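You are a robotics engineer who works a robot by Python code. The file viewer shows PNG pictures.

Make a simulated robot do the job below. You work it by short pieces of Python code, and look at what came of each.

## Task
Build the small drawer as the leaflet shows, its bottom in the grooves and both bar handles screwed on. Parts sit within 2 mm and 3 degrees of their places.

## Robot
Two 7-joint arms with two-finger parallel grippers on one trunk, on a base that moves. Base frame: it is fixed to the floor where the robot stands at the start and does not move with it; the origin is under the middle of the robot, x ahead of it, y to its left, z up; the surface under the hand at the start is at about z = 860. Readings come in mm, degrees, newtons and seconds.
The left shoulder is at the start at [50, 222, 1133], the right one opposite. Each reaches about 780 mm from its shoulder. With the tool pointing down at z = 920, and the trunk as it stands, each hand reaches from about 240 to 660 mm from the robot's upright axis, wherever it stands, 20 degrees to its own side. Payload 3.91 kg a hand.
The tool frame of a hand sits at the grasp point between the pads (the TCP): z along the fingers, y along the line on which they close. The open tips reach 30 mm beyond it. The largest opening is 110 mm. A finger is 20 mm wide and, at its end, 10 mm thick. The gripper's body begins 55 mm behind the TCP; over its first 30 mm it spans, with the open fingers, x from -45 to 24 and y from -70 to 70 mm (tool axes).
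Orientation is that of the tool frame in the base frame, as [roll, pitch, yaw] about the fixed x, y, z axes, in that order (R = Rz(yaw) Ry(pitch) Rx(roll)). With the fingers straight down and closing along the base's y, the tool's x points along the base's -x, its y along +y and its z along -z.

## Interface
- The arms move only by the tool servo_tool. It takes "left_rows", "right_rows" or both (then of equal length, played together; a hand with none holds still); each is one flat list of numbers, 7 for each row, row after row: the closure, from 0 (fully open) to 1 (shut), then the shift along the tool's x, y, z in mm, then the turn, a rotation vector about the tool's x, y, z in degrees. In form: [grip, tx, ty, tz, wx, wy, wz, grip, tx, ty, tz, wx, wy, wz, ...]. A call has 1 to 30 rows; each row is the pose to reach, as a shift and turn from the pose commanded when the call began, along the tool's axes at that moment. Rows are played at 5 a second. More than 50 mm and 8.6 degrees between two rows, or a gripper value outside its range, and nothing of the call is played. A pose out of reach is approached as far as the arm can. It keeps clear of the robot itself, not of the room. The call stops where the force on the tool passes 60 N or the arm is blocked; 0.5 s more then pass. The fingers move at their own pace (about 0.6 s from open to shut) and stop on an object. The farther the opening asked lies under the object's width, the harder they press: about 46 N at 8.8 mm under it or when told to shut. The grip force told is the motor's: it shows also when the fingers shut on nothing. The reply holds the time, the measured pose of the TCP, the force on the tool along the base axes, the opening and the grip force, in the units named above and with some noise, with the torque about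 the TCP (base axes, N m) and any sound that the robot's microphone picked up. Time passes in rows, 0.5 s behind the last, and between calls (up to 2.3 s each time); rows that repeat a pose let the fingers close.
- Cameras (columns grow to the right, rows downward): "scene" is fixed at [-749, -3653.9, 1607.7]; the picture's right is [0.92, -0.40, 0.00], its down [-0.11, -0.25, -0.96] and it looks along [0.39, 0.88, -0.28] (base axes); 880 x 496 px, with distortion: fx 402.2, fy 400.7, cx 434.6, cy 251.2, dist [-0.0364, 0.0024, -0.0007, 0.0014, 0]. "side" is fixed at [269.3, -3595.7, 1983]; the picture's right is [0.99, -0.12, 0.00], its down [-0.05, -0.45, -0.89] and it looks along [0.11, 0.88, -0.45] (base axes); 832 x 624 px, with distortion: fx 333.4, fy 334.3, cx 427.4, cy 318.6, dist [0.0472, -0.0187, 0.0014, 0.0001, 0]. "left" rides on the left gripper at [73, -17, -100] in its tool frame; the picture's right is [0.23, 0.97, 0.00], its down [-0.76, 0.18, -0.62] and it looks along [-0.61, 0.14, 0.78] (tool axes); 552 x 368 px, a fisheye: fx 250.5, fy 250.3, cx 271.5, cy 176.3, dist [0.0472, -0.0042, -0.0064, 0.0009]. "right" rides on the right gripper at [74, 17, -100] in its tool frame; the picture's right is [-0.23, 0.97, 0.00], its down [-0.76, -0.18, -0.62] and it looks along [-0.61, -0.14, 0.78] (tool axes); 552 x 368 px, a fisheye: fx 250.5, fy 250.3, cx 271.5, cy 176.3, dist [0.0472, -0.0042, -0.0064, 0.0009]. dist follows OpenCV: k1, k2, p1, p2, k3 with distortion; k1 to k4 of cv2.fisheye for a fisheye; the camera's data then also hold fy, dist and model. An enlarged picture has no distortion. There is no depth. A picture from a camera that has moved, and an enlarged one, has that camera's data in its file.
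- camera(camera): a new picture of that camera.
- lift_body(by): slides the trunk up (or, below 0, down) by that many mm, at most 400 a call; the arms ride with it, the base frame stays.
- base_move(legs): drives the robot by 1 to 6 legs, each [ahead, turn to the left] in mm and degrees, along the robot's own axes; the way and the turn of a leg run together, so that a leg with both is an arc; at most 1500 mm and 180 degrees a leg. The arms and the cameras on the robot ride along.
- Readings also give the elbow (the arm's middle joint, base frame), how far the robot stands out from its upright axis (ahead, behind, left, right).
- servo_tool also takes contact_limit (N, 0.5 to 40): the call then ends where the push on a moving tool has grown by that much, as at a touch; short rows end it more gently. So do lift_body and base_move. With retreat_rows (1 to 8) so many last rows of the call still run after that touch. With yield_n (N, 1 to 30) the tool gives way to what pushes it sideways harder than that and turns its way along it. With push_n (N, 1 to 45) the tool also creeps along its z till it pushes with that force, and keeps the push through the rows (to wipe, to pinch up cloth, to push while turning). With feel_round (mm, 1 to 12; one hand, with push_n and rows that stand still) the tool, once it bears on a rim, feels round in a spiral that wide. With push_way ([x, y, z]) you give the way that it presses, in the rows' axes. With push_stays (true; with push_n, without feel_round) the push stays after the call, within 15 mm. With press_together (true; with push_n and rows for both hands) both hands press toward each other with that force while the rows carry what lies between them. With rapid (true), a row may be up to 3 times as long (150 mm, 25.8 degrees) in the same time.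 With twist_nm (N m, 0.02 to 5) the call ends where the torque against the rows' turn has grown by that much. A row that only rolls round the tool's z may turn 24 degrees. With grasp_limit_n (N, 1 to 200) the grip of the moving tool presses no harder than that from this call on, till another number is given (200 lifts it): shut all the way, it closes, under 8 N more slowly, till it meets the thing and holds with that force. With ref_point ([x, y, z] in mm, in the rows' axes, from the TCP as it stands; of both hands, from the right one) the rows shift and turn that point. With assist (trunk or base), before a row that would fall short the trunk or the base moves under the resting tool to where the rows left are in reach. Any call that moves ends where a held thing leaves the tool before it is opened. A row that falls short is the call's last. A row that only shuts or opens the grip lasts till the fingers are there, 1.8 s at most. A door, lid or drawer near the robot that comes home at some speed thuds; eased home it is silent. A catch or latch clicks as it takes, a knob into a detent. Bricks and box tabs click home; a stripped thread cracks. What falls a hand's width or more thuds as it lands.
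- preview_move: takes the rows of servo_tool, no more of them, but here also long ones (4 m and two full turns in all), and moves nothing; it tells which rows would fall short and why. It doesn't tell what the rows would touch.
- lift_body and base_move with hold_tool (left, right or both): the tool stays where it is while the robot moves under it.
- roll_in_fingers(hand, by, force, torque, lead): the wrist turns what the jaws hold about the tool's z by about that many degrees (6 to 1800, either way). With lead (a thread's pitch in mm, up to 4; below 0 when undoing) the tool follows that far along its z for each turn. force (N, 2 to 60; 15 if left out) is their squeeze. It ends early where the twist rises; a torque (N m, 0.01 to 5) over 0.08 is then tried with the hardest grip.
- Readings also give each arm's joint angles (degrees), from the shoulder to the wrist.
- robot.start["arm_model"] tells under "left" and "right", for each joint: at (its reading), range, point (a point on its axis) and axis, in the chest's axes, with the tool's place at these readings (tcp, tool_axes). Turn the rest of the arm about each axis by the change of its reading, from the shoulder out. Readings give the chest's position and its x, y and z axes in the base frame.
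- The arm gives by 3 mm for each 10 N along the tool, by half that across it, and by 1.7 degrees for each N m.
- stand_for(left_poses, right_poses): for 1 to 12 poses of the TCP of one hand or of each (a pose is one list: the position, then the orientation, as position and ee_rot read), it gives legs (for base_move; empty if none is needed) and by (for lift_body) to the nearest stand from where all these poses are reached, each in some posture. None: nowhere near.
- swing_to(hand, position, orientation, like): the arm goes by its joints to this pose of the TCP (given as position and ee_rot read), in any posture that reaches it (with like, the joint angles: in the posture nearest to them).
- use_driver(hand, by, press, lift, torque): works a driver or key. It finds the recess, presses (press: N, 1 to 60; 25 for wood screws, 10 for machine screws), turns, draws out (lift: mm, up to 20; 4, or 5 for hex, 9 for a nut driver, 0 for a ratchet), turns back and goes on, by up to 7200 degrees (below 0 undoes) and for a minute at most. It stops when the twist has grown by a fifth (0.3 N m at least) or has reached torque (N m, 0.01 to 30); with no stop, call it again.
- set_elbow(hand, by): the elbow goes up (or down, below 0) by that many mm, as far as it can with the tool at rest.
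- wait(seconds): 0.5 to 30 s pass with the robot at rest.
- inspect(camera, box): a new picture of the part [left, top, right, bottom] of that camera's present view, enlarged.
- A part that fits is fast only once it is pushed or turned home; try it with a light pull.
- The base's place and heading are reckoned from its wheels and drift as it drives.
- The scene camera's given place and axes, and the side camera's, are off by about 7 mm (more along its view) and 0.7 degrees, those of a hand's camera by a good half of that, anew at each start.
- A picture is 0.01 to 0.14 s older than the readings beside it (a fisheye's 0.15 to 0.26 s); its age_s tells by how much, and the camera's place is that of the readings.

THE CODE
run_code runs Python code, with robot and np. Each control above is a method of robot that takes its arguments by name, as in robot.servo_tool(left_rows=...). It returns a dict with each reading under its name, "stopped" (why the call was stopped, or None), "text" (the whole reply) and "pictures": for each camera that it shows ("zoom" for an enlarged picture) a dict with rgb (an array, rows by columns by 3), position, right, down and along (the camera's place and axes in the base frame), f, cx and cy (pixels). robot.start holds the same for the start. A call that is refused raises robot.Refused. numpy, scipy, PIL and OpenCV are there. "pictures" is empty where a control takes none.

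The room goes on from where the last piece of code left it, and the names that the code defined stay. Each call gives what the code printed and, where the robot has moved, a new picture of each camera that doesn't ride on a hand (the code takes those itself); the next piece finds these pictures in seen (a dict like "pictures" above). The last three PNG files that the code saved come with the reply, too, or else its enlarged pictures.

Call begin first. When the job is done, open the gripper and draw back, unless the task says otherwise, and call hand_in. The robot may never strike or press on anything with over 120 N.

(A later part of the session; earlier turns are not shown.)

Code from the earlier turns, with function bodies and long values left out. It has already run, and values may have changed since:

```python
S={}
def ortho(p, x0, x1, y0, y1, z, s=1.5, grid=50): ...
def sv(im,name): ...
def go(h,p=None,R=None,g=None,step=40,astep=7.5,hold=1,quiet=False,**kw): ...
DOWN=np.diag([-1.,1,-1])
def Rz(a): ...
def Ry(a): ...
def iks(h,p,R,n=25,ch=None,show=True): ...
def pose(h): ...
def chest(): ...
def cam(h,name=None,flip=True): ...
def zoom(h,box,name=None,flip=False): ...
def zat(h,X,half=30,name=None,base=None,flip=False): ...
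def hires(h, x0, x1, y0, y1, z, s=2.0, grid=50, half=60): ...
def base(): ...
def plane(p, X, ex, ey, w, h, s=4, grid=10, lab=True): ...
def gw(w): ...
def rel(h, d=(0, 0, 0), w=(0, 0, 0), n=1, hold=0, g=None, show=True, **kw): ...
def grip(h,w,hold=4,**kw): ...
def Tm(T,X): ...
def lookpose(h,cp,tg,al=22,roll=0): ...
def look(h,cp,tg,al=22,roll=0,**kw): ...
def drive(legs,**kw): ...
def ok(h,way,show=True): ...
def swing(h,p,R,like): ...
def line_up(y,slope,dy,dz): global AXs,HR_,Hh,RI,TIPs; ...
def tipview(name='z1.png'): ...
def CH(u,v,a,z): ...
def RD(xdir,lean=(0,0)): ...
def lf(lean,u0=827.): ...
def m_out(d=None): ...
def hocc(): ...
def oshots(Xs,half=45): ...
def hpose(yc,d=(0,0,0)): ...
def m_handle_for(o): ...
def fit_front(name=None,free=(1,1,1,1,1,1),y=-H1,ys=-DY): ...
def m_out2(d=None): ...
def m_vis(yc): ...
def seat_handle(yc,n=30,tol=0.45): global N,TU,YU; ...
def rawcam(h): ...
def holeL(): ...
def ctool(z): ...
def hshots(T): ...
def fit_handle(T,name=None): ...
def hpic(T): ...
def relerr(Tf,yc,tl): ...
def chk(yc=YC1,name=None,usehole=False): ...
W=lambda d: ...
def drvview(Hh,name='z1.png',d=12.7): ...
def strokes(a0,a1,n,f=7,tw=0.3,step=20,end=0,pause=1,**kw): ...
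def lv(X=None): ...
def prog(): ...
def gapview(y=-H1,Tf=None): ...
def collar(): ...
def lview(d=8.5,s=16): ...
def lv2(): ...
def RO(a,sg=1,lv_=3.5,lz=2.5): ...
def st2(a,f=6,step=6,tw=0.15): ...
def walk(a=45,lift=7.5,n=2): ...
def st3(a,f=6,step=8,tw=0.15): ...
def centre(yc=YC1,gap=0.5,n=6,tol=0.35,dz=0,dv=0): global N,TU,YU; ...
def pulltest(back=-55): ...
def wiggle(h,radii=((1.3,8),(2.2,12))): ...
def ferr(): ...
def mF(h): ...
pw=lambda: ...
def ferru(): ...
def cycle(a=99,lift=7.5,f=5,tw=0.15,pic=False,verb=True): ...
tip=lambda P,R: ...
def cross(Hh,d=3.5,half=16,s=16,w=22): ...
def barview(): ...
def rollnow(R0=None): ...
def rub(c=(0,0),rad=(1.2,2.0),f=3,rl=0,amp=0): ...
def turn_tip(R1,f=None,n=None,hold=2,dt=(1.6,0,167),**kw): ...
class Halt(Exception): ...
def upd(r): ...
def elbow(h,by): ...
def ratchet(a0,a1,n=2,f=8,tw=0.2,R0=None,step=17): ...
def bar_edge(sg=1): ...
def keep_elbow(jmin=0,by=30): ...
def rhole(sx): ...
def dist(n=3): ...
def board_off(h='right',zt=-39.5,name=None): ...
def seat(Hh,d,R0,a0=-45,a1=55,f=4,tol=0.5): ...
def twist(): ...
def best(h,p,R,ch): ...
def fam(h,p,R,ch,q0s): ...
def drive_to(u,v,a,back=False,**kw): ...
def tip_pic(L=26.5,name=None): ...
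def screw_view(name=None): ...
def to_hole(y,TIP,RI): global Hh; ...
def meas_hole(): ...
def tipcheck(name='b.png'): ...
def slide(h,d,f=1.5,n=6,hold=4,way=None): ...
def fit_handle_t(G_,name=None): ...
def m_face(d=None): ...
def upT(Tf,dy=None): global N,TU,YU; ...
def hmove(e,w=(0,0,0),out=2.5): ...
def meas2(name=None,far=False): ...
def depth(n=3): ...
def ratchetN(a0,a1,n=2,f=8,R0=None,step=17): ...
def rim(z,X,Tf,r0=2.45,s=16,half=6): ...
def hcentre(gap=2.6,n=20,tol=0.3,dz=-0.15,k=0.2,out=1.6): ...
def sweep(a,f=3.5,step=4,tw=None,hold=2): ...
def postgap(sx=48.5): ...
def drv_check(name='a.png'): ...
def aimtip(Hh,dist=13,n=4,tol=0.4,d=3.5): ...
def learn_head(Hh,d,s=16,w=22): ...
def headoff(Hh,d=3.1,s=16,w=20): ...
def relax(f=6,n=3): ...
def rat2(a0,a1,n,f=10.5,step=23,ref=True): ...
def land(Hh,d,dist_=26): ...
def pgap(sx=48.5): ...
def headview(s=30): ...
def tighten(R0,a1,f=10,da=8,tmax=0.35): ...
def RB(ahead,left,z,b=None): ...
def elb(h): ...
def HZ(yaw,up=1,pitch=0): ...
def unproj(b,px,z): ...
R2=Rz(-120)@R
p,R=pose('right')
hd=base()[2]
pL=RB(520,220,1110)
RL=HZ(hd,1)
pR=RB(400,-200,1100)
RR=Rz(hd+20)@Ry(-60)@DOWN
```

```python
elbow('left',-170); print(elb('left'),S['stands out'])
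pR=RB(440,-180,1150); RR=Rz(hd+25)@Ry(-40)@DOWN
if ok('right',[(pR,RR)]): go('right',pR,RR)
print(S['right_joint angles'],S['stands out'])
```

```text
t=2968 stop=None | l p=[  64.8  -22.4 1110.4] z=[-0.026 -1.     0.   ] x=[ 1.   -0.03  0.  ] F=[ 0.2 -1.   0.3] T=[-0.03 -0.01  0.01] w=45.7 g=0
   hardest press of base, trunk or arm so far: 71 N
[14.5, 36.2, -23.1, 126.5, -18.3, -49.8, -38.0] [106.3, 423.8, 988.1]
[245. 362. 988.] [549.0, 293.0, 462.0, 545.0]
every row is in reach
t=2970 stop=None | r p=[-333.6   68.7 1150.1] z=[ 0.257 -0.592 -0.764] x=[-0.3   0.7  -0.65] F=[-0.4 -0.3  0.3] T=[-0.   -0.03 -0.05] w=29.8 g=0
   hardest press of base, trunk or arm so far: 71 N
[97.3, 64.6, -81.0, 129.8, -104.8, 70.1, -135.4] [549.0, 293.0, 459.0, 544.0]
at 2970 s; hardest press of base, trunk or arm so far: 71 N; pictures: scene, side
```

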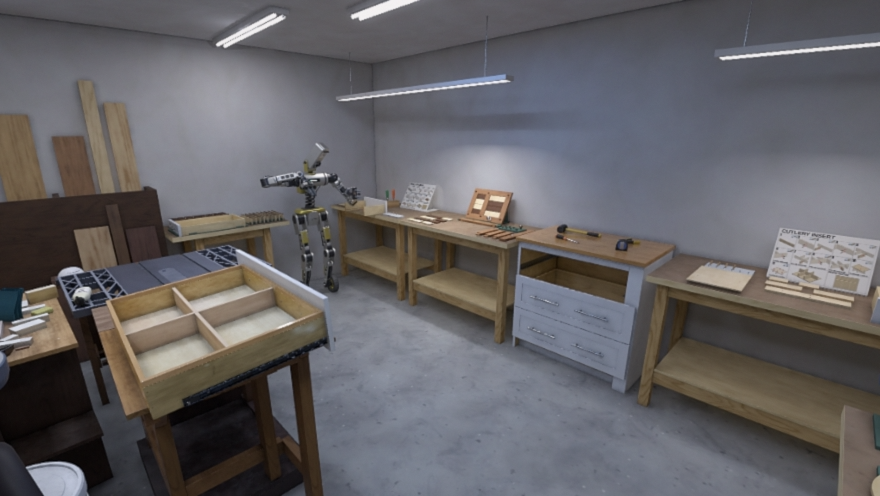

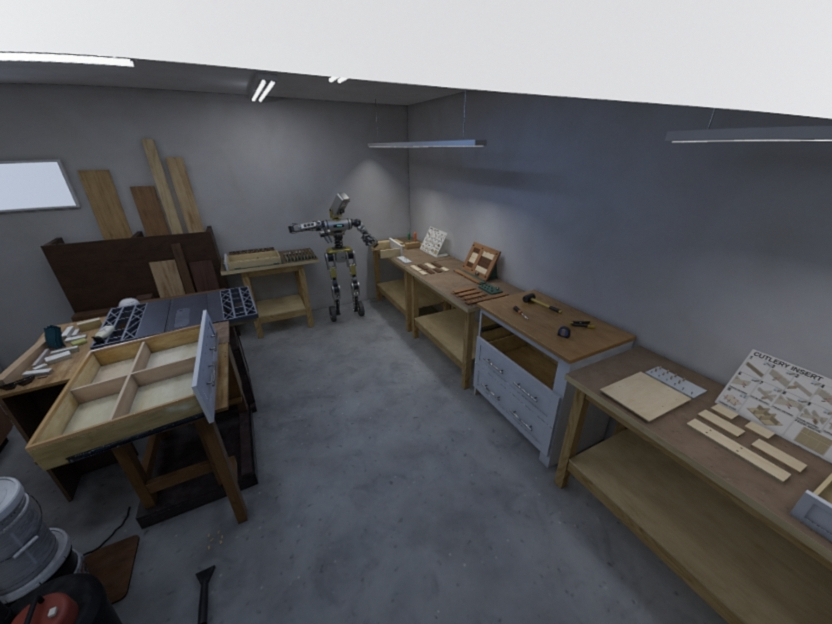

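```python
elbow('left',-60); e=elb('left'); print(e,np.linalg.norm(e[:2]-base()[:2]),S['stands out'])
if np.linalg.norm(e[:2]-base()[:2])<325:
    drive([[0,-base()[2]+1]])
    print(elb('left'))
```

```text
t=2971 stop=None | l p=[  64.6  -22.1 1109.8] z=[-0.026 -1.    -0.002] x=[ 1.   -0.03  0.  ] F=[ 0.1 -0.4  0.1] T=[ 0.01 -0.04 -0.04] w=45.7 g=0
   hardest press of base, trunk or arm so far: 71 N
[7.0, 7.4, -3.9, 126.4, -3.8, -43.4, -79.5] [-29.0, 404.6, 930.2]
[111. 390. 930.] 276.48320696369194 [549.0, 293.0, 323.0, 544.0]
t=2975 stop=None | l p=[ 367.5  737.5 1111.1] z=[1.    0.026 0.   ] x=[-0.03  1.   -0.  ] F=[-0.4  1.3  0.9] T=[-0.01  0.03 -0.01] w=45.7 g=0 | r p=[ 296.9  335.  1149.4] z=[ 0.574  0.292 -0.765] x=[-0.68 -0.34 -0.64] F=[ 0.4 -0.3  0.3] T=[-0.   -0.01  0.  ] w=29.8 g=0
   hardest press of base, trunk or arm so far: 71 N
base [-143.01  501.77    2.  ] out [549.0, 293.0, 322.0, 544.0]
[-46. 763. 930.]
at 2975 s; hardest press of base, trunk or arm so far: 71 N; pictures: scene, side
```

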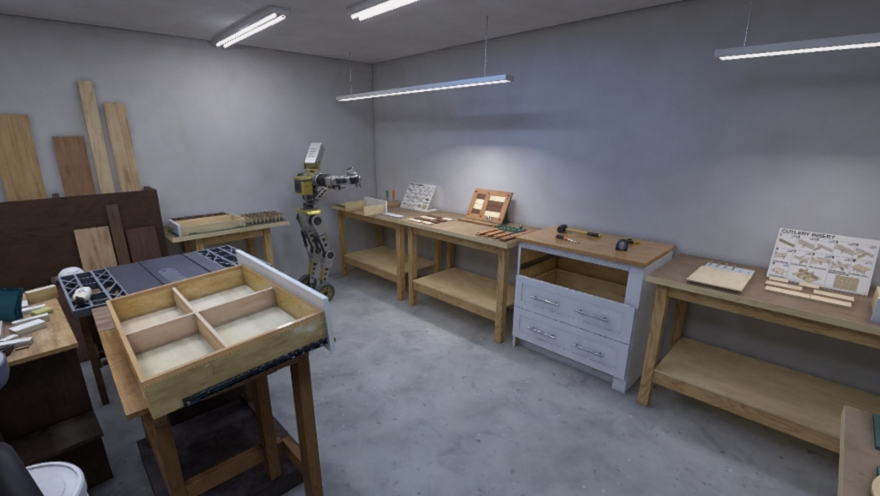

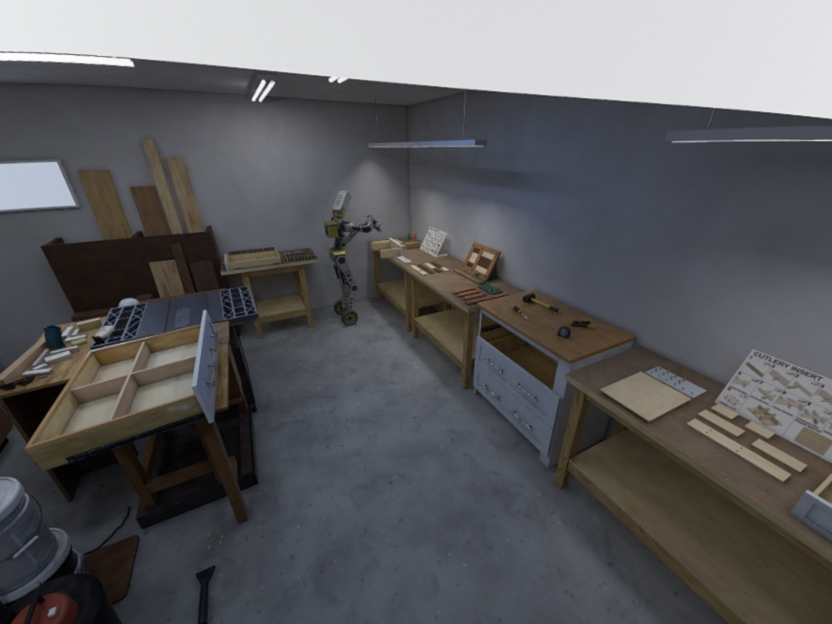

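```python
RL=HZ(1.3,1)
print(ok('left',[(np.array([295,750,1040.]),RL),(np.array([290,750,970.]),RL)]))
go('left',(295,750,1040),RL,g=gw(30),hold=0,quiet=True); go('left',(290,750,975),RL)
upd(robot.lift_body(by=-90.)); print(pose('left')[0],pose('right')[0],chest()[0],elb('left'))
p,R=lookpose('right',(330,560,1200),(480,740,870),al=20); print(p)
if ok('right',[(p,R)]): look('right',(330,560,1200),(480,740,870),al=20)
cam('left','a.png',flip=False); cam('right','b.png')
sv(hires('right',300,780,560,950,879,s=1.6,grid=50,half=80),'c.png')
```

```text
every row is in reach
True
t=2977 stop=None | l p=[289.3 753.4 975.9] z=[1.    0.017 0.005] x=[-0.02  1.   -0.  ] F=[ 0.2  0.5 -1.1] T=[-0.01  0.01  0.02] w=29.6 g=0
   hardest press of base, trunk or arm so far: 71 N
[289.49 753.85 885.5 ] [ 297.37  334.89 1059.9 ] [-145.64  501.56 1129.8 ] [-186.  753.  847.]
[ 405.71  624.3  1123.2 ]
right hand would fall short: row 1 (row 1: joint 7 at its end (1 is at the shoulder); short by 22.0 mm and 2.0 degrees; another posture of the arm reaches the last pose;
at 2979 s; hardest press of base, trunk or arm so far: 71 N; pictures: scene, side, a.png, b.png, c.png
```

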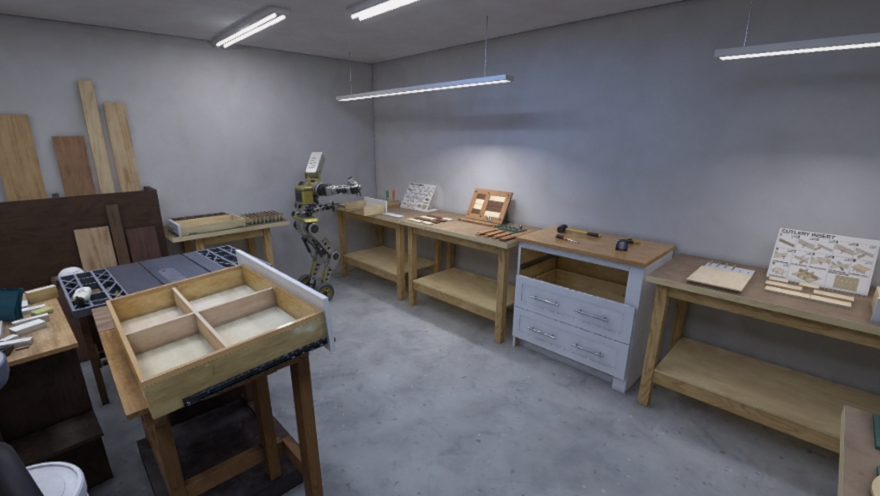

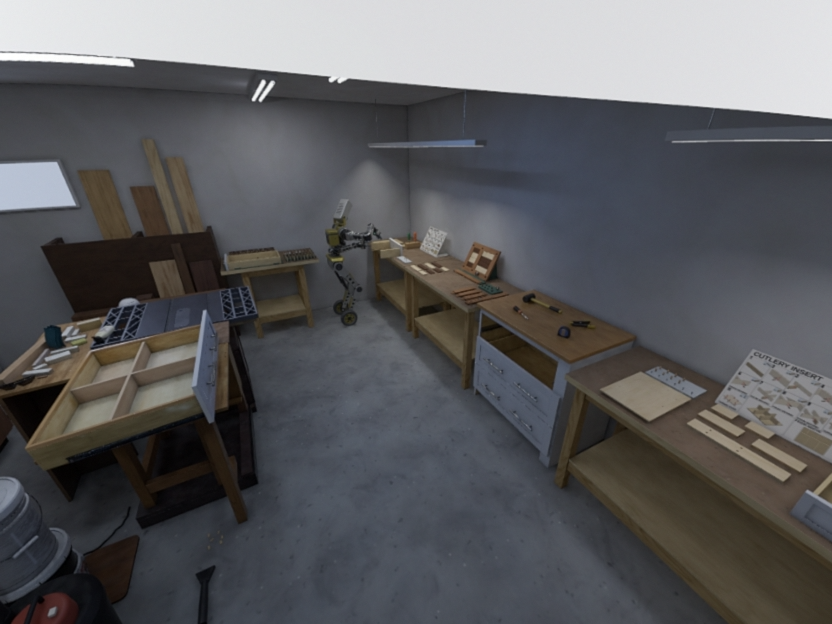

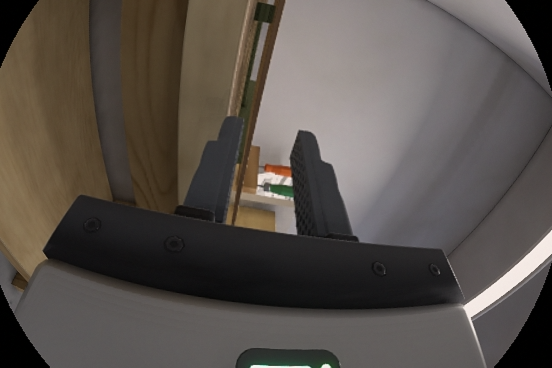

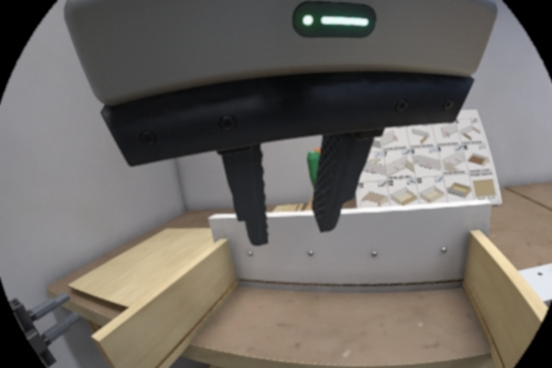

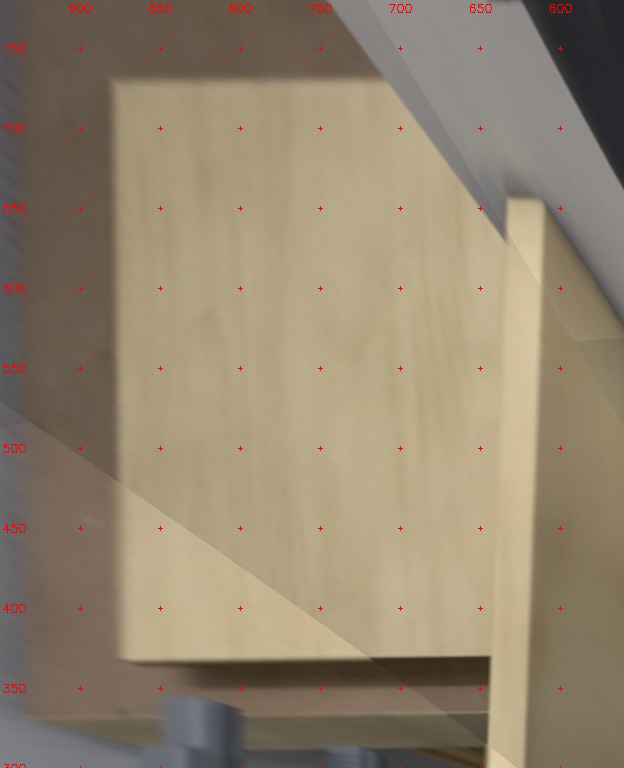

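```python
b=cam('left'); print(b['position'])
ims=[]
for v in (810,775,690):
    X=np.array([368,v,872.]); z=zat('left',X,45,base=b); ims.append(plane(z,X,(0,-1,0),(0,0,-1),50,40,10,5))
sv(np.hstack(ims),'a.png')
tl=ctool(b); X=Tm(tl,(10,0,-5)); z=zat('left',X,90,base=b); sv(plane(z,X,tl[1][:,2],-tl[1][:,1],90,90,8,5),'b.png')
z=zat('left',np.array([480,770,868.]),70,base=b); sv(np.ascontiguousarray(np.rot90(z['rgb'],1)),'c.png')
```

```text
[192.57 822.08 872.25]
at 2979 s; hardest press of base, trunk or arm so far: 71 N; pictures: a.png, b.png, c.png
```

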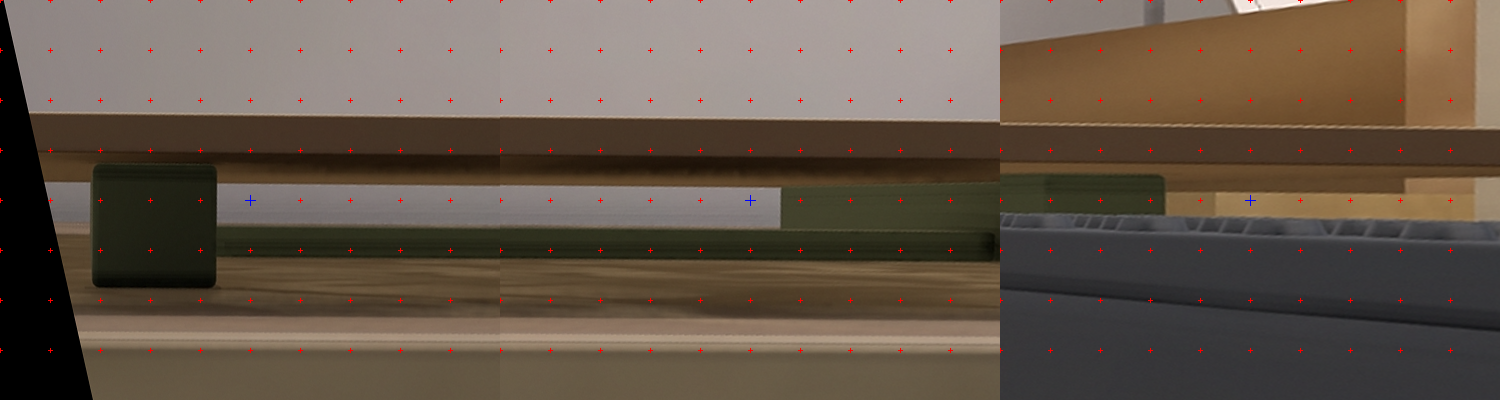

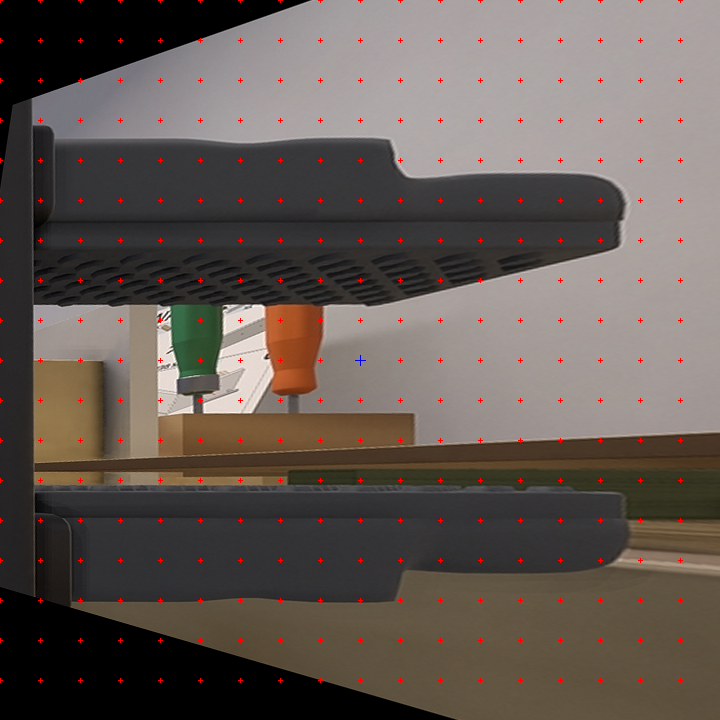

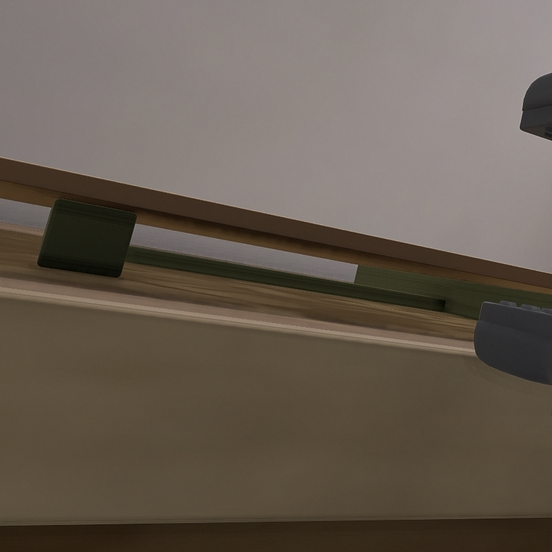

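```python
RG=HZ(1.0,1,8); UE=368.5
def padpose(u_tip,zpad_edge,w,R,v=764):
    # TCP so that the lower pad's tip is at u_tip and the pad plane passes (edge height) at 8 mm behind the tip
    P=np.array([u_tip-8,v,zpad_edge]); return P-R@np.array([0,-w/2,22.5])
pg=padpose(UE+8,874.7-2.3,14,RG); print(pg)
go('left',pg+[-22,0,0.5],RG,g=gw(14),hold=3); print(elb('left'))
b=cam('left'); tl=ctool(b); print(tl[0]-pose('left')[0])
X=Tm(tl,(10,0,25)); z=zat('left',X,70,base=b); a=plane(z,X,(1,0,0),(0,0,-1),70,50,10,5); print(X)
X2=np.array([UE,800,872.]); z=zat('left',X2,45,base=b); c=plane(z,X2,(0,-1,0),(0,0,-1),50,50,10,5); sv(np.hstack([a,c]),'a.png')
br=cam('right'); z=zat('right',np.array([360,760,879.]),30,base=br); sv(ortho(z,310,410,700,820,879,6,10),'b.png')
```

```text
[347.2  763.63 882.46]
t=2980 stop=None | l p=[325.6 763.9 884.4] z=[ 0.991  0.02  -0.136] x=[-0.02  1.    0.01] F=[ 0.4  0.1 -0.6] T=[-0.03 -0.03  0.  ] w=13.4 g=0
   hardest press of base, trunk or arm so far: 71 N
[-145.  785.  839.]
[0.3  1.96 0.73]
[350.51 776.29 881.75]
at 2980 s; hardest press of base, trunk or arm so far: 71 N; pictures: scene, side, a.png, b.png
```

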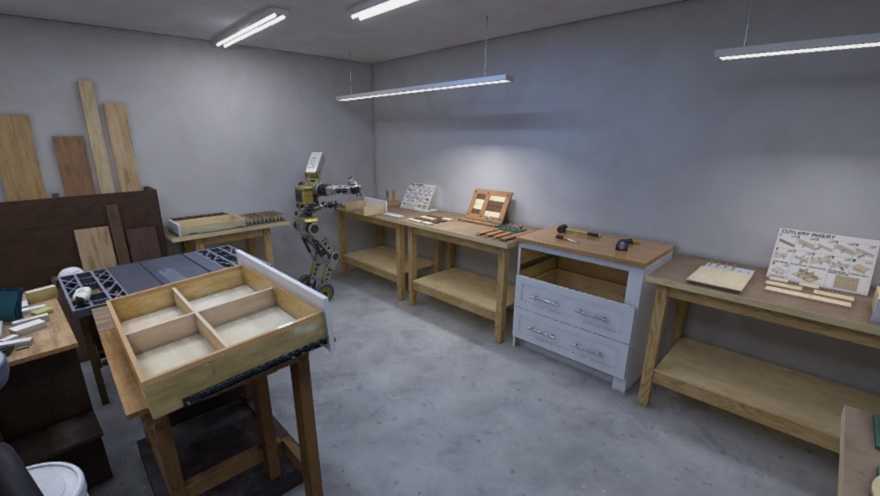

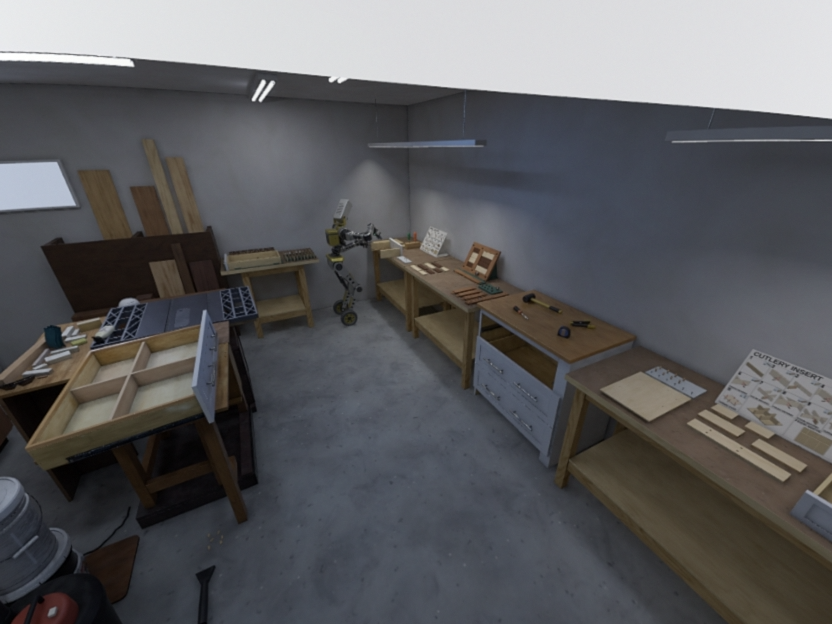

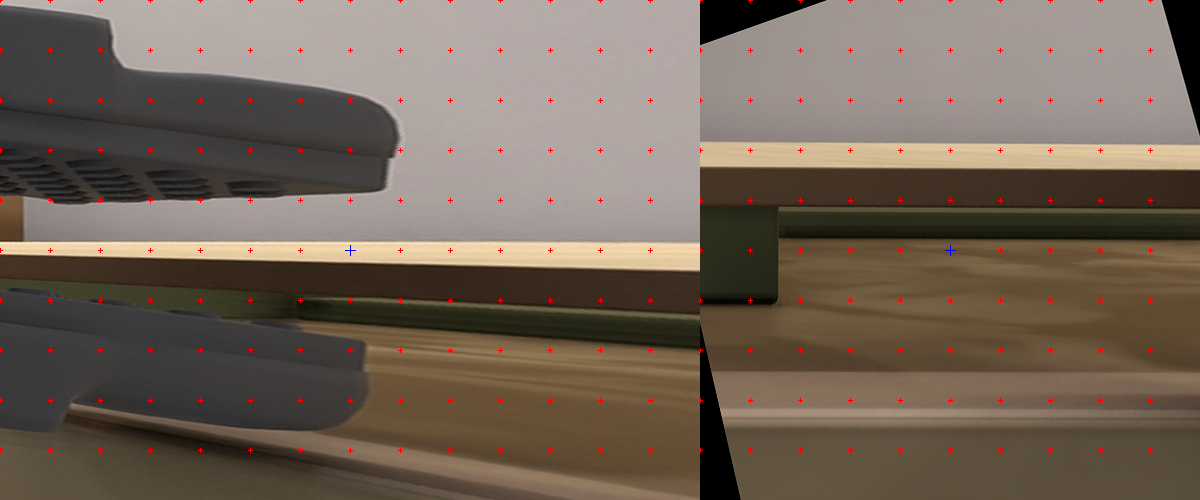

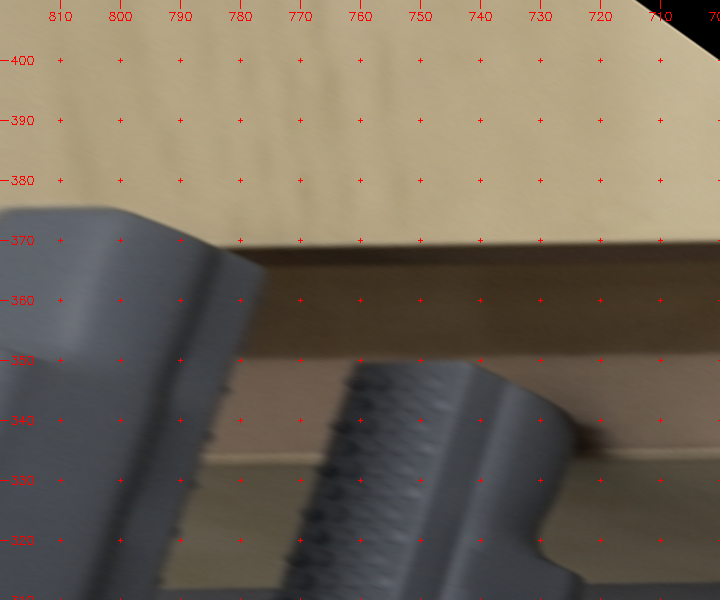

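```python
r=rel('left',(24.5,0.4,0),n=8,hold=2,contact_limit=2.5)
def edgeview():
    b=cam('left'); tl=ctool(b); X=Tm(tl,(10,0,20)); z=zat('left',X,80,base=b); a=plane(z,X,(1,0,0),(0,0,-1),70,50,8,5)
    X2=Tm(tl,(45,0,25)); z=zat('left',X2,60,base=b); return np.hstack([a,plane(z,X2,(0,-1,0),(0,0,-1),70,50,8,5)])
a=edgeview()
if not r['stopped']:
    grip('left',0,hold=5); b_=edgeview()
    r=rel('left',(-30,-0.5,0),n=8,hold=2); c=edgeview(); sv(np.vstack([a,b_,c]),'a.png')
else: sv(a,'a.png')
```

```text
t=2982 stop=None | l p=[348.9 764.5 883.2] z=[ 0.991  0.02  -0.136] x=[-0.02  1.    0.01] F=[-0.5  0.4  0.9] T=[ 0.02 -0.01  0.02] w=13.4 g=0
   hardest press of base, trunk or arm so far: 71 N
t=2984 stop=None | l p=[348.8 764.5 883.6] z=[ 0.992  0.018 -0.122] x=[-0.02  1.    0.  ] F=[ 0.5  0.4 -0.2] T=[-0.08 -0.49  0.01] w=4.4 g=46
   hardest press of base, trunk or arm so far: 71 N
t=2986 stop=None | l p=[319.7 761.9 882.9] z=[ 0.993  0.019 -0.12 ] x=[-0.02  1.    0.  ] F=[0.  0.  0.3] T=[-0.07 -0.58  0.06] w=4.4 g=46
   hardest press of base, trunk or arm so far: 71 N
at 2986 s; hardest press of base, trunk or arm so far: 71 N; pictures: scene, side, a.png
```

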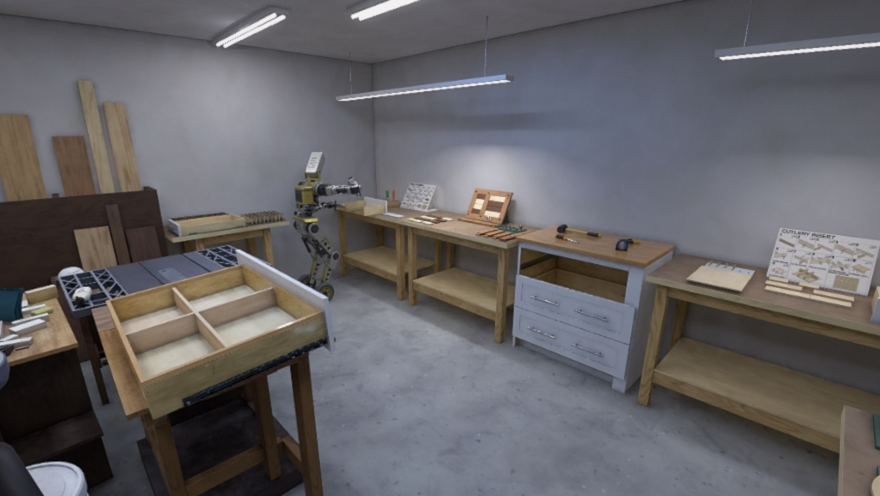

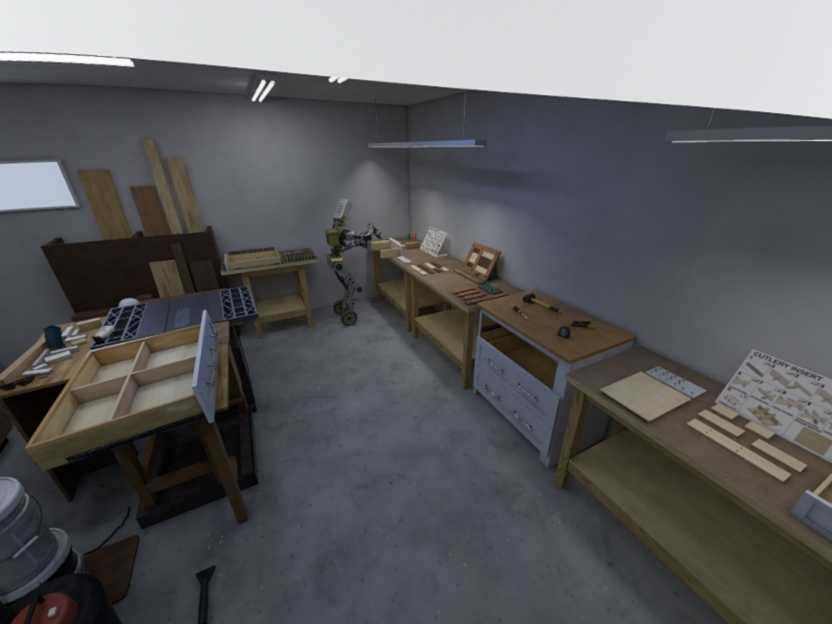

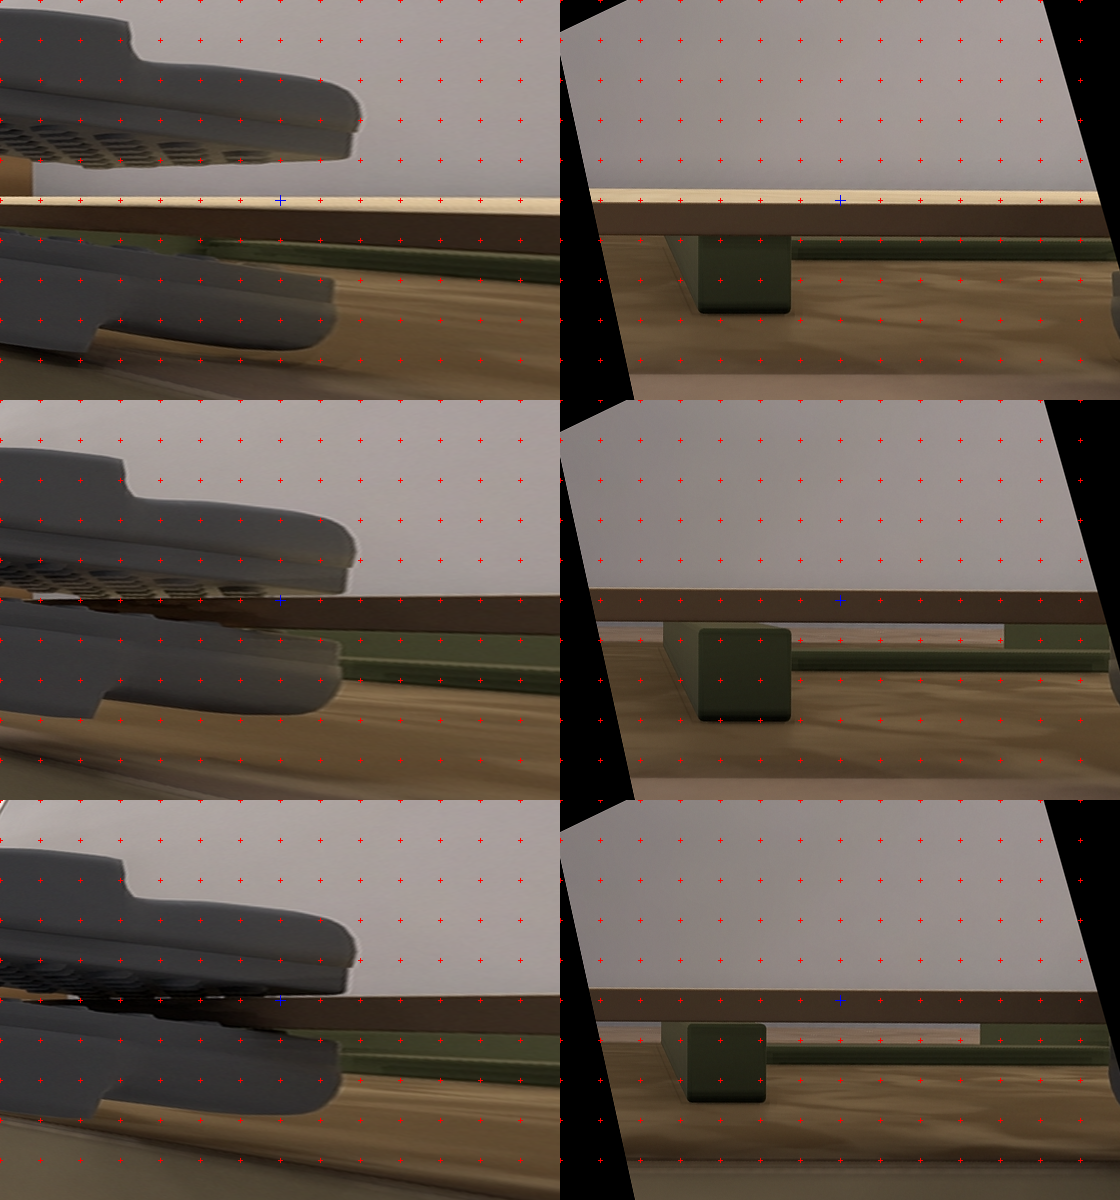

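```python
r=rel('left',(-40,-0.7,-0.5),n=8,hold=1)
grip('left',16,hold=4,show=False)
p,R=pose('left'); UE2=p[0]+30.5-8.5; print('edge u',UE2)
RL=HZ(1.0,1,0)
go('left',(p[0]-2,p[1],877.8),RL,hold=3,astep=3); a=edgeview()
p,R=pose('left')
r=rel('left',(UE2+48-30.5-p[0],0.6,0),n=8,hold=2,contact_limit=2.5); b_=edgeview()
sv(np.vstack([a,b_]),'a.png')
br=cam('right'); z=zat('right',np.array([340,760,879.]),50,base=br); sv(ortho(z,250,410,620,900,879,3,10),'b.png')
```

```text
t=2988 stop=None | l p=[280.5 762.7 884.3] z=[ 0.992  0.019 -0.122] x=[-0.02  1.    0.  ] F=[ 0.1 -0.4 -0.1] T=[-0.02 -0.52  0.02] w=4.4 g=46
   hardest press of base, trunk or arm so far: 71 N
edge u 302.7446463287961
t=2991 stop=None | l p=[278.1 762.4 880. ] z=[1.    0.019 0.002] x=[-0.02  1.    0.  ] F=[1.4 0.8 0.2] T=[-0.    0.05  0.02] w=16.4 g=0
   hardest press of base, trunk or arm so far: 71 N
t=2993 stop=None | l p=[320.6 762.8 879.1] z=[1.    0.017 0.002] x=[-0.02  1.   -0.  ] F=[ 0.4  0.9 -0.7] T=[ 0.01  0.04 -0.04] w=16.4 g=0
   hardest press of base, trunk or arm so far: 71 N
at 2993 s; hardest press of base, trunk or arm so far: 71 N; pictures: scene, side, a.png, b.png
```

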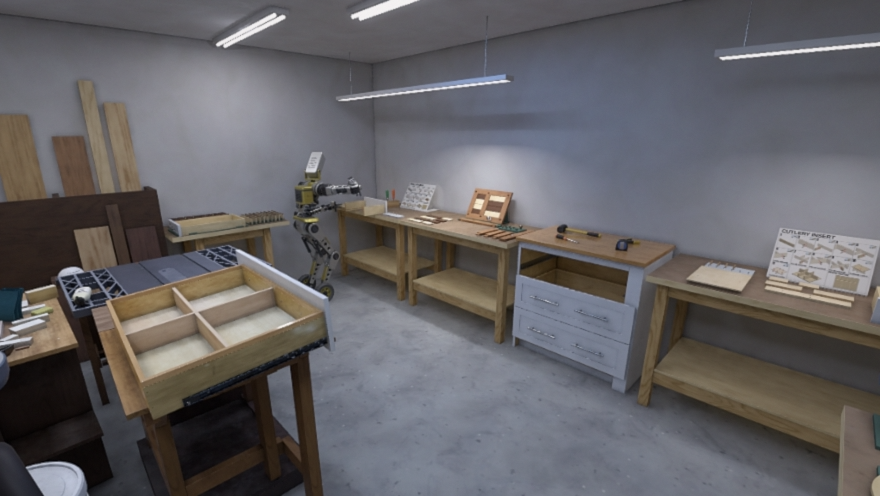

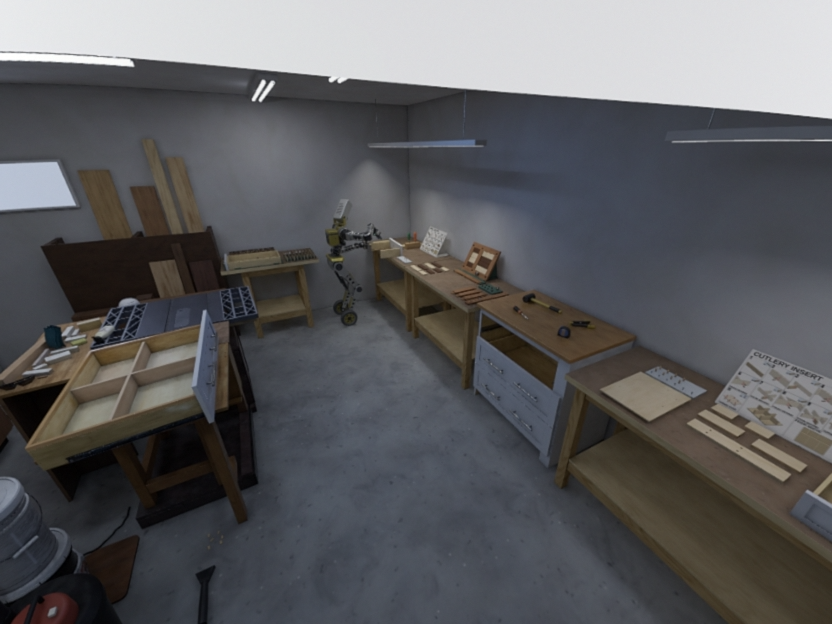

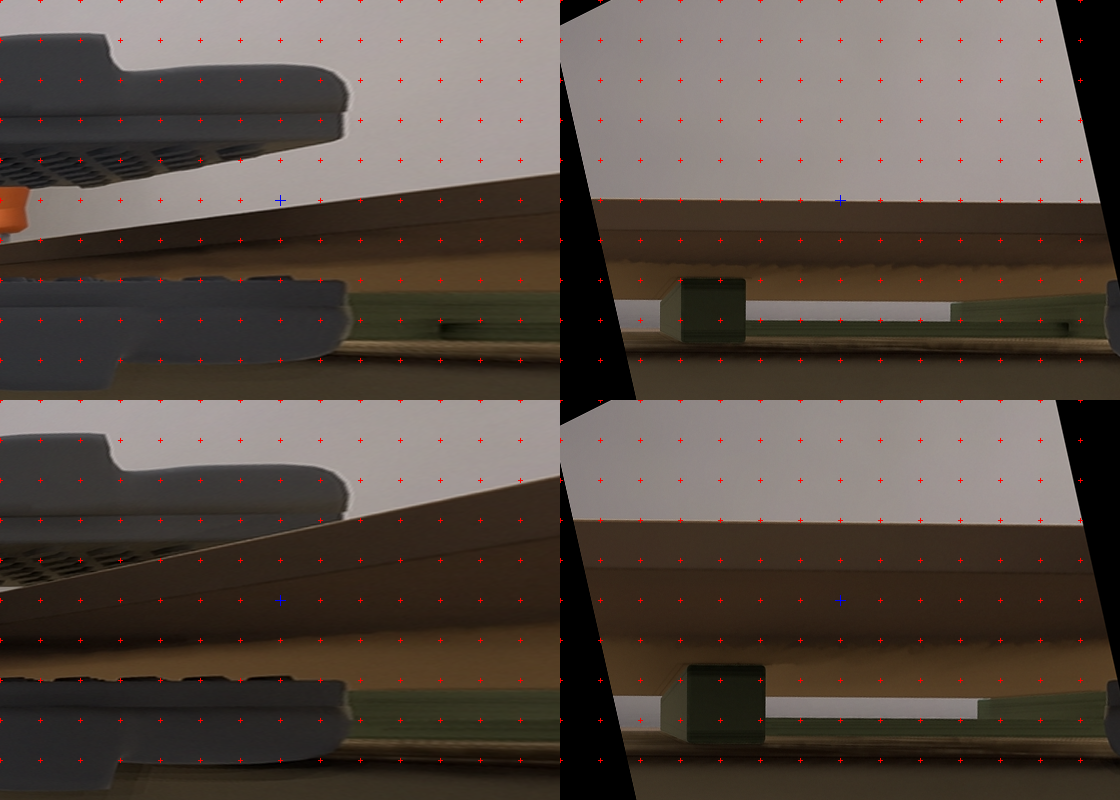

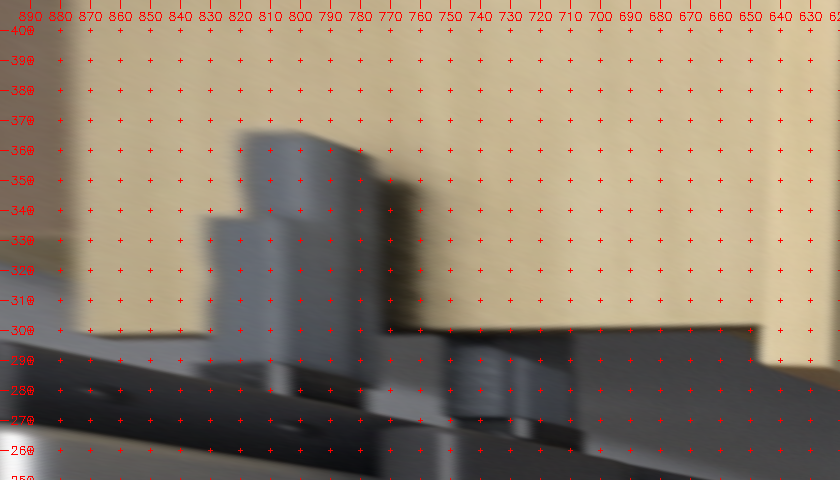

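```python
grip('left',0,hold=5)
rel('left',(0,0,20),n=6,hold=2)
a=edgeview(); sv(a,'a.png')
upd(robot.lift_body(by=90.))
p,R=pose('left'); p1=p+[30,-10,120]; print(ok('left',[(p1,R)])); go('left',p1,R,step=20,hold=2); print(elb('left'),S['left_joint angles'],pose('right')[0],S['stands out'])
zoom('side',[320,190,420,270],'b.png')
```

```text
t=2994 stop=None | l p=[320.8 762.9 878.6] z=[1.    0.019 0.   ] x=[-0.02  1.    0.  ] F=[-0.4 -0.2 -0.1] T=[-0.01  0.13 -0.02] w=3.6 g=46
   hardest press of base, trunk or arm so far: 71 N
t=2996 stop=None | l p=[320.6 763.5 899.1] z=[ 1.     0.021 -0.002] x=[-0.02  1.    0.  ] F=[ 0.2  1.1 -2.1] T=[0.04 0.48 0.  ] w=3.6 g=46
   hardest press of base, trunk or arm so far: 71 N
every row is in reach
True
t=3000 stop=None | l p=[ 350.   751.8 1108.7] z=[1.    0.019 0.003] x=[-0.02  1.    0.  ] F=[ 0.5  0.7 -3.4] T=[ 0.09  0.47 -0.02] w=3.6 g=46
   hardest press of base, trunk or arm so far: 71 N
[-66. 790. 929.] [3.8, 12.4, -2.7, 129.6, -1.8, -43.1, -76.3] [ 296.01  337.3  1148.1 ] [533.0, 293.0, 339.0, 544.0]
at 3000 s; hardest press of base, trunk or arm so far: 71 N; pictures: scene, side, a.png, b.png
```

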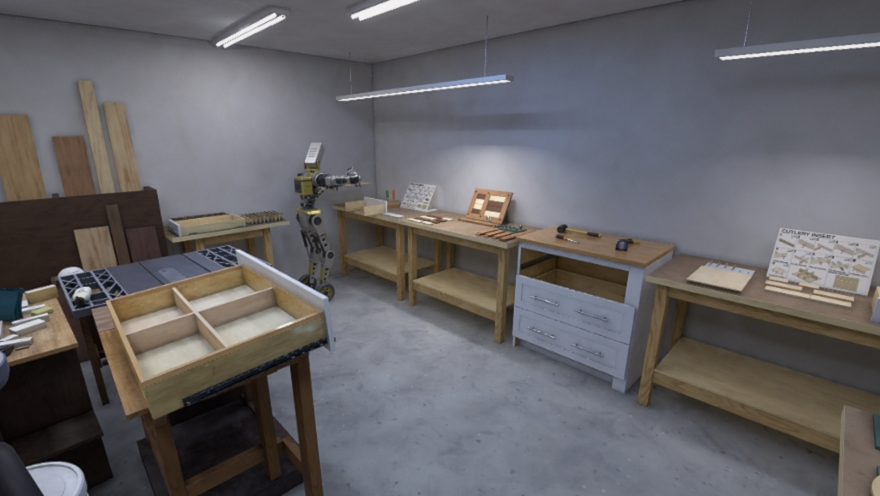

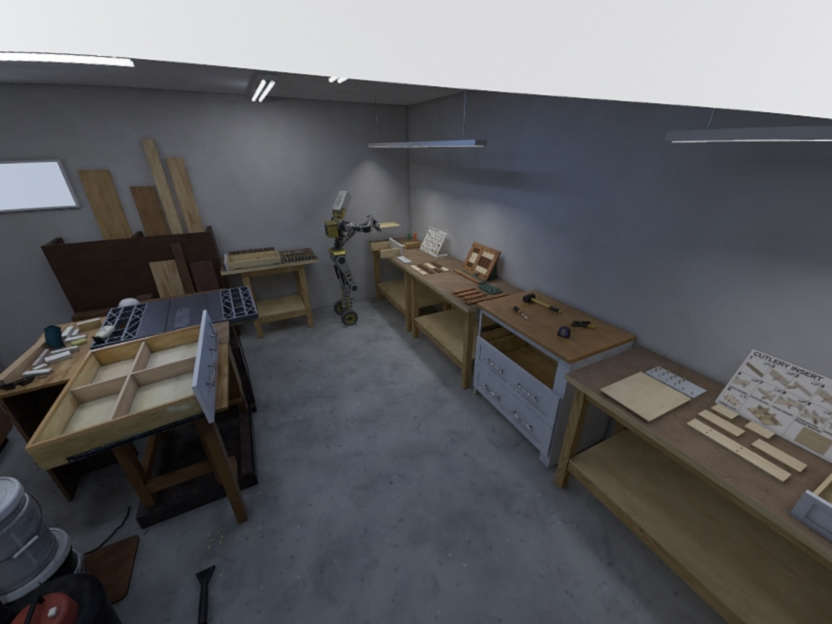

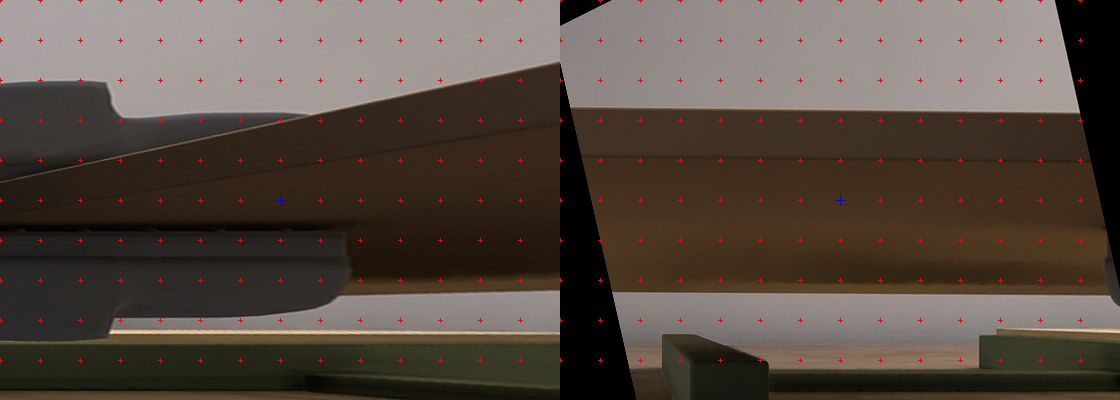

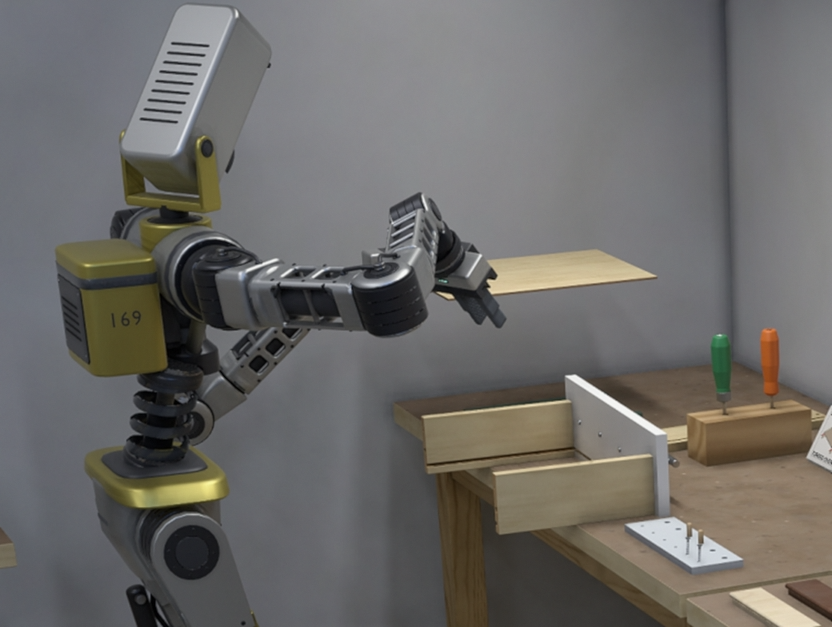

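```python
b=cam('side')
for nm,px,z in [('saw corner',(257,318),850),('saw far',(250,289),850),('picture stand L',(463,275),860),('picture stand R',(490,284),860),('stand top',(476,243),1100)]:
    print(nm,unproj(b,px,z))
for st in [(50,-300,80),(30,-330,70),(80,-320,88)]:
    print(st)
    for u in (96,228):
        s_=iks('left',(u,182,872),HZ(89,1),n=10,ch=CH(*st,1150),show=False)
        print('  ',u,[(np.round(q).astype(int).tolist(),round(m),np.round(e).astype(int).tolist()) for q,m,e in s_[:2]])
```

```text
saw corner [-1095.  -901.]
saw far [-1121.  -244.]
picture stand L [ 772. -810.]
picture stand R [  862. -1135.]
stand top [1050. -601.]
(50, -300, 80)
   96 [([12, 7, -54, 95, -73, -64, -7], 30, [-167, -134, 862]), ([3, -1, -43, 95, 97, 52, 170], 2, [-136, -183, 854])]
   228 [([32, -12, -73, 65, -63, -79, 4], 11, [-55, -68, 909]), ([45, -10, -92, 65, 137, 90, -168], 4, [-54, -20, 946])]
(30, -330, 70)
   96 [([11, 10, -47, 95, -72, -66, -6], 33, [-171, -125, 863]), ([3, 0, -34, 95, 98, 54, 171], 1, [-140, -177, 854])]
   228 [([33, -6, -65, 65, -63, -79, 4], 17, [-56, -65, 908]), ([48, -3, -89, 65, 140, 92, -167], 5, [-53, -10, 952])]
(80, -320, 88)
   96 [([17, 6, -57, 90, -70, -58, -5], 29, [-151, -163, 868]), ([6, -4, -41, 90, 99, 43, 170], 2, [-106, -217, 857])]
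   228 [([35, -14, -77, 62, -61, -73, 6], 9, [-46, -97, 919]), ([40, -13, -85, 62, 127, 77, -171], 1, [-49, -78, 932])]
at 3000 s; hardest press of base, trunk or arm so far: 71 N; pictures: none, as the robot has not moved
```

```python
for st in [(30,-330,58),(10,-300,55),(50,-330,60)]:
    print(st)
    for u in (96,228):
        s_=iks('left',(u,182,872),HZ(89,1),n=10,ch=CH(*st,1130),show=False)
        print('  ',u,[(np.round(q).astype(int).tolist(),round(m),np.round(e).astype(int).tolist()) for q,m,e in s_[:2]])
drive([[0,-45],[0,-43]])
drive([[1060,0]])
```

```text
(30, -330, 58)
   96 [([1, 15, -34, 108, -73, -68, -11], 36, [-173, -115, 839]), ([-5, 4, -23, 108, 100, 56, 166], 6, [-144, -169, 832])]
   228 [([23, 2, -50, 82, -70, -80, -6], 25, [-59, -60, 862]), ([86, -5, -142, 82, -154, 107, -125], 5, [57, 61, 1096])]
(10, -300, 55)
   96 [([-1, 13, -36, 110, -77, -73, -11], 34, [-181, -92, 837]), ([-6, 5, -29, 110, 97, 64, 167], 5, [-164, -133, 833])]
   228 [([21, 0, -50, 83, -73, -84, -7], 23, [-62, -40, 857]), ([86, -7, -141, 83, -150, 111, -124], 4, [65, 82, 1095])]
(50, -330, 60)
   96 [([0, 16, -33, 109, -72, -66, -11], 35, [-169, -126, 840]), ([-7, 4, -22, 109, 100, 52, 165], 7, [-134, -182, 832])]
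   228 [([22, 3, -50, 85, -70, -78, -7], 26, [-57, -67, 858]), ([87, -5, -143, 85, -154, 107, -124], 4, [62, 63, 1100])]
t=3004 stop=None | l p=[ 111.3    7.2 1109.5] z=[ 0.026 -1.     0.002] x=[1.   0.03 0.  ] F=[ 0.2 -0.5 -3.4] T=[ 0.51 -0.05  0.02] w=3.6 g=46 | r p=[-307.5   58.3 1148.6] z=[ 0.297 -0.573 -0.764] x=[-0.35  0.68 -0.65] F=[ 0.4  0.2 -0.4] T=[-0.02 -0.02  0.02] w=29.8 g=0
   hardest press of base, trunk or arm so far: 71 N
base [-142.77  501.26  -87.6 ] out [533.0, 293.0, 341.0, 544.0]
t=3010 stop=None | l p=[  158.  -1065.3  1109.2] z=[ 0.033 -0.999  0.003] x=[1.   0.03 0.  ] F=[ 0.   0.3 -3.9] T=[ 0.51 -0.04 -0.05] w=3.6 g=46 | r p=[ -259.6 -1017.3  1148.8] z=[ 0.298 -0.569 -0.766] x=[-0.35  0.68 -0.64] F=[-0.2  0.5  0.3] T=[0.02 0.   0.02] w=29.8 g=0
   hardest press of base, trunk or arm so far: 71 N
base [-102.26 -577.13  -87.6 ] out [532.0, 293.0, 341.0, 544.0]
at 3010 s; hardest press of base, trunk or arm so far: 71 N; pictures: scene, side
```

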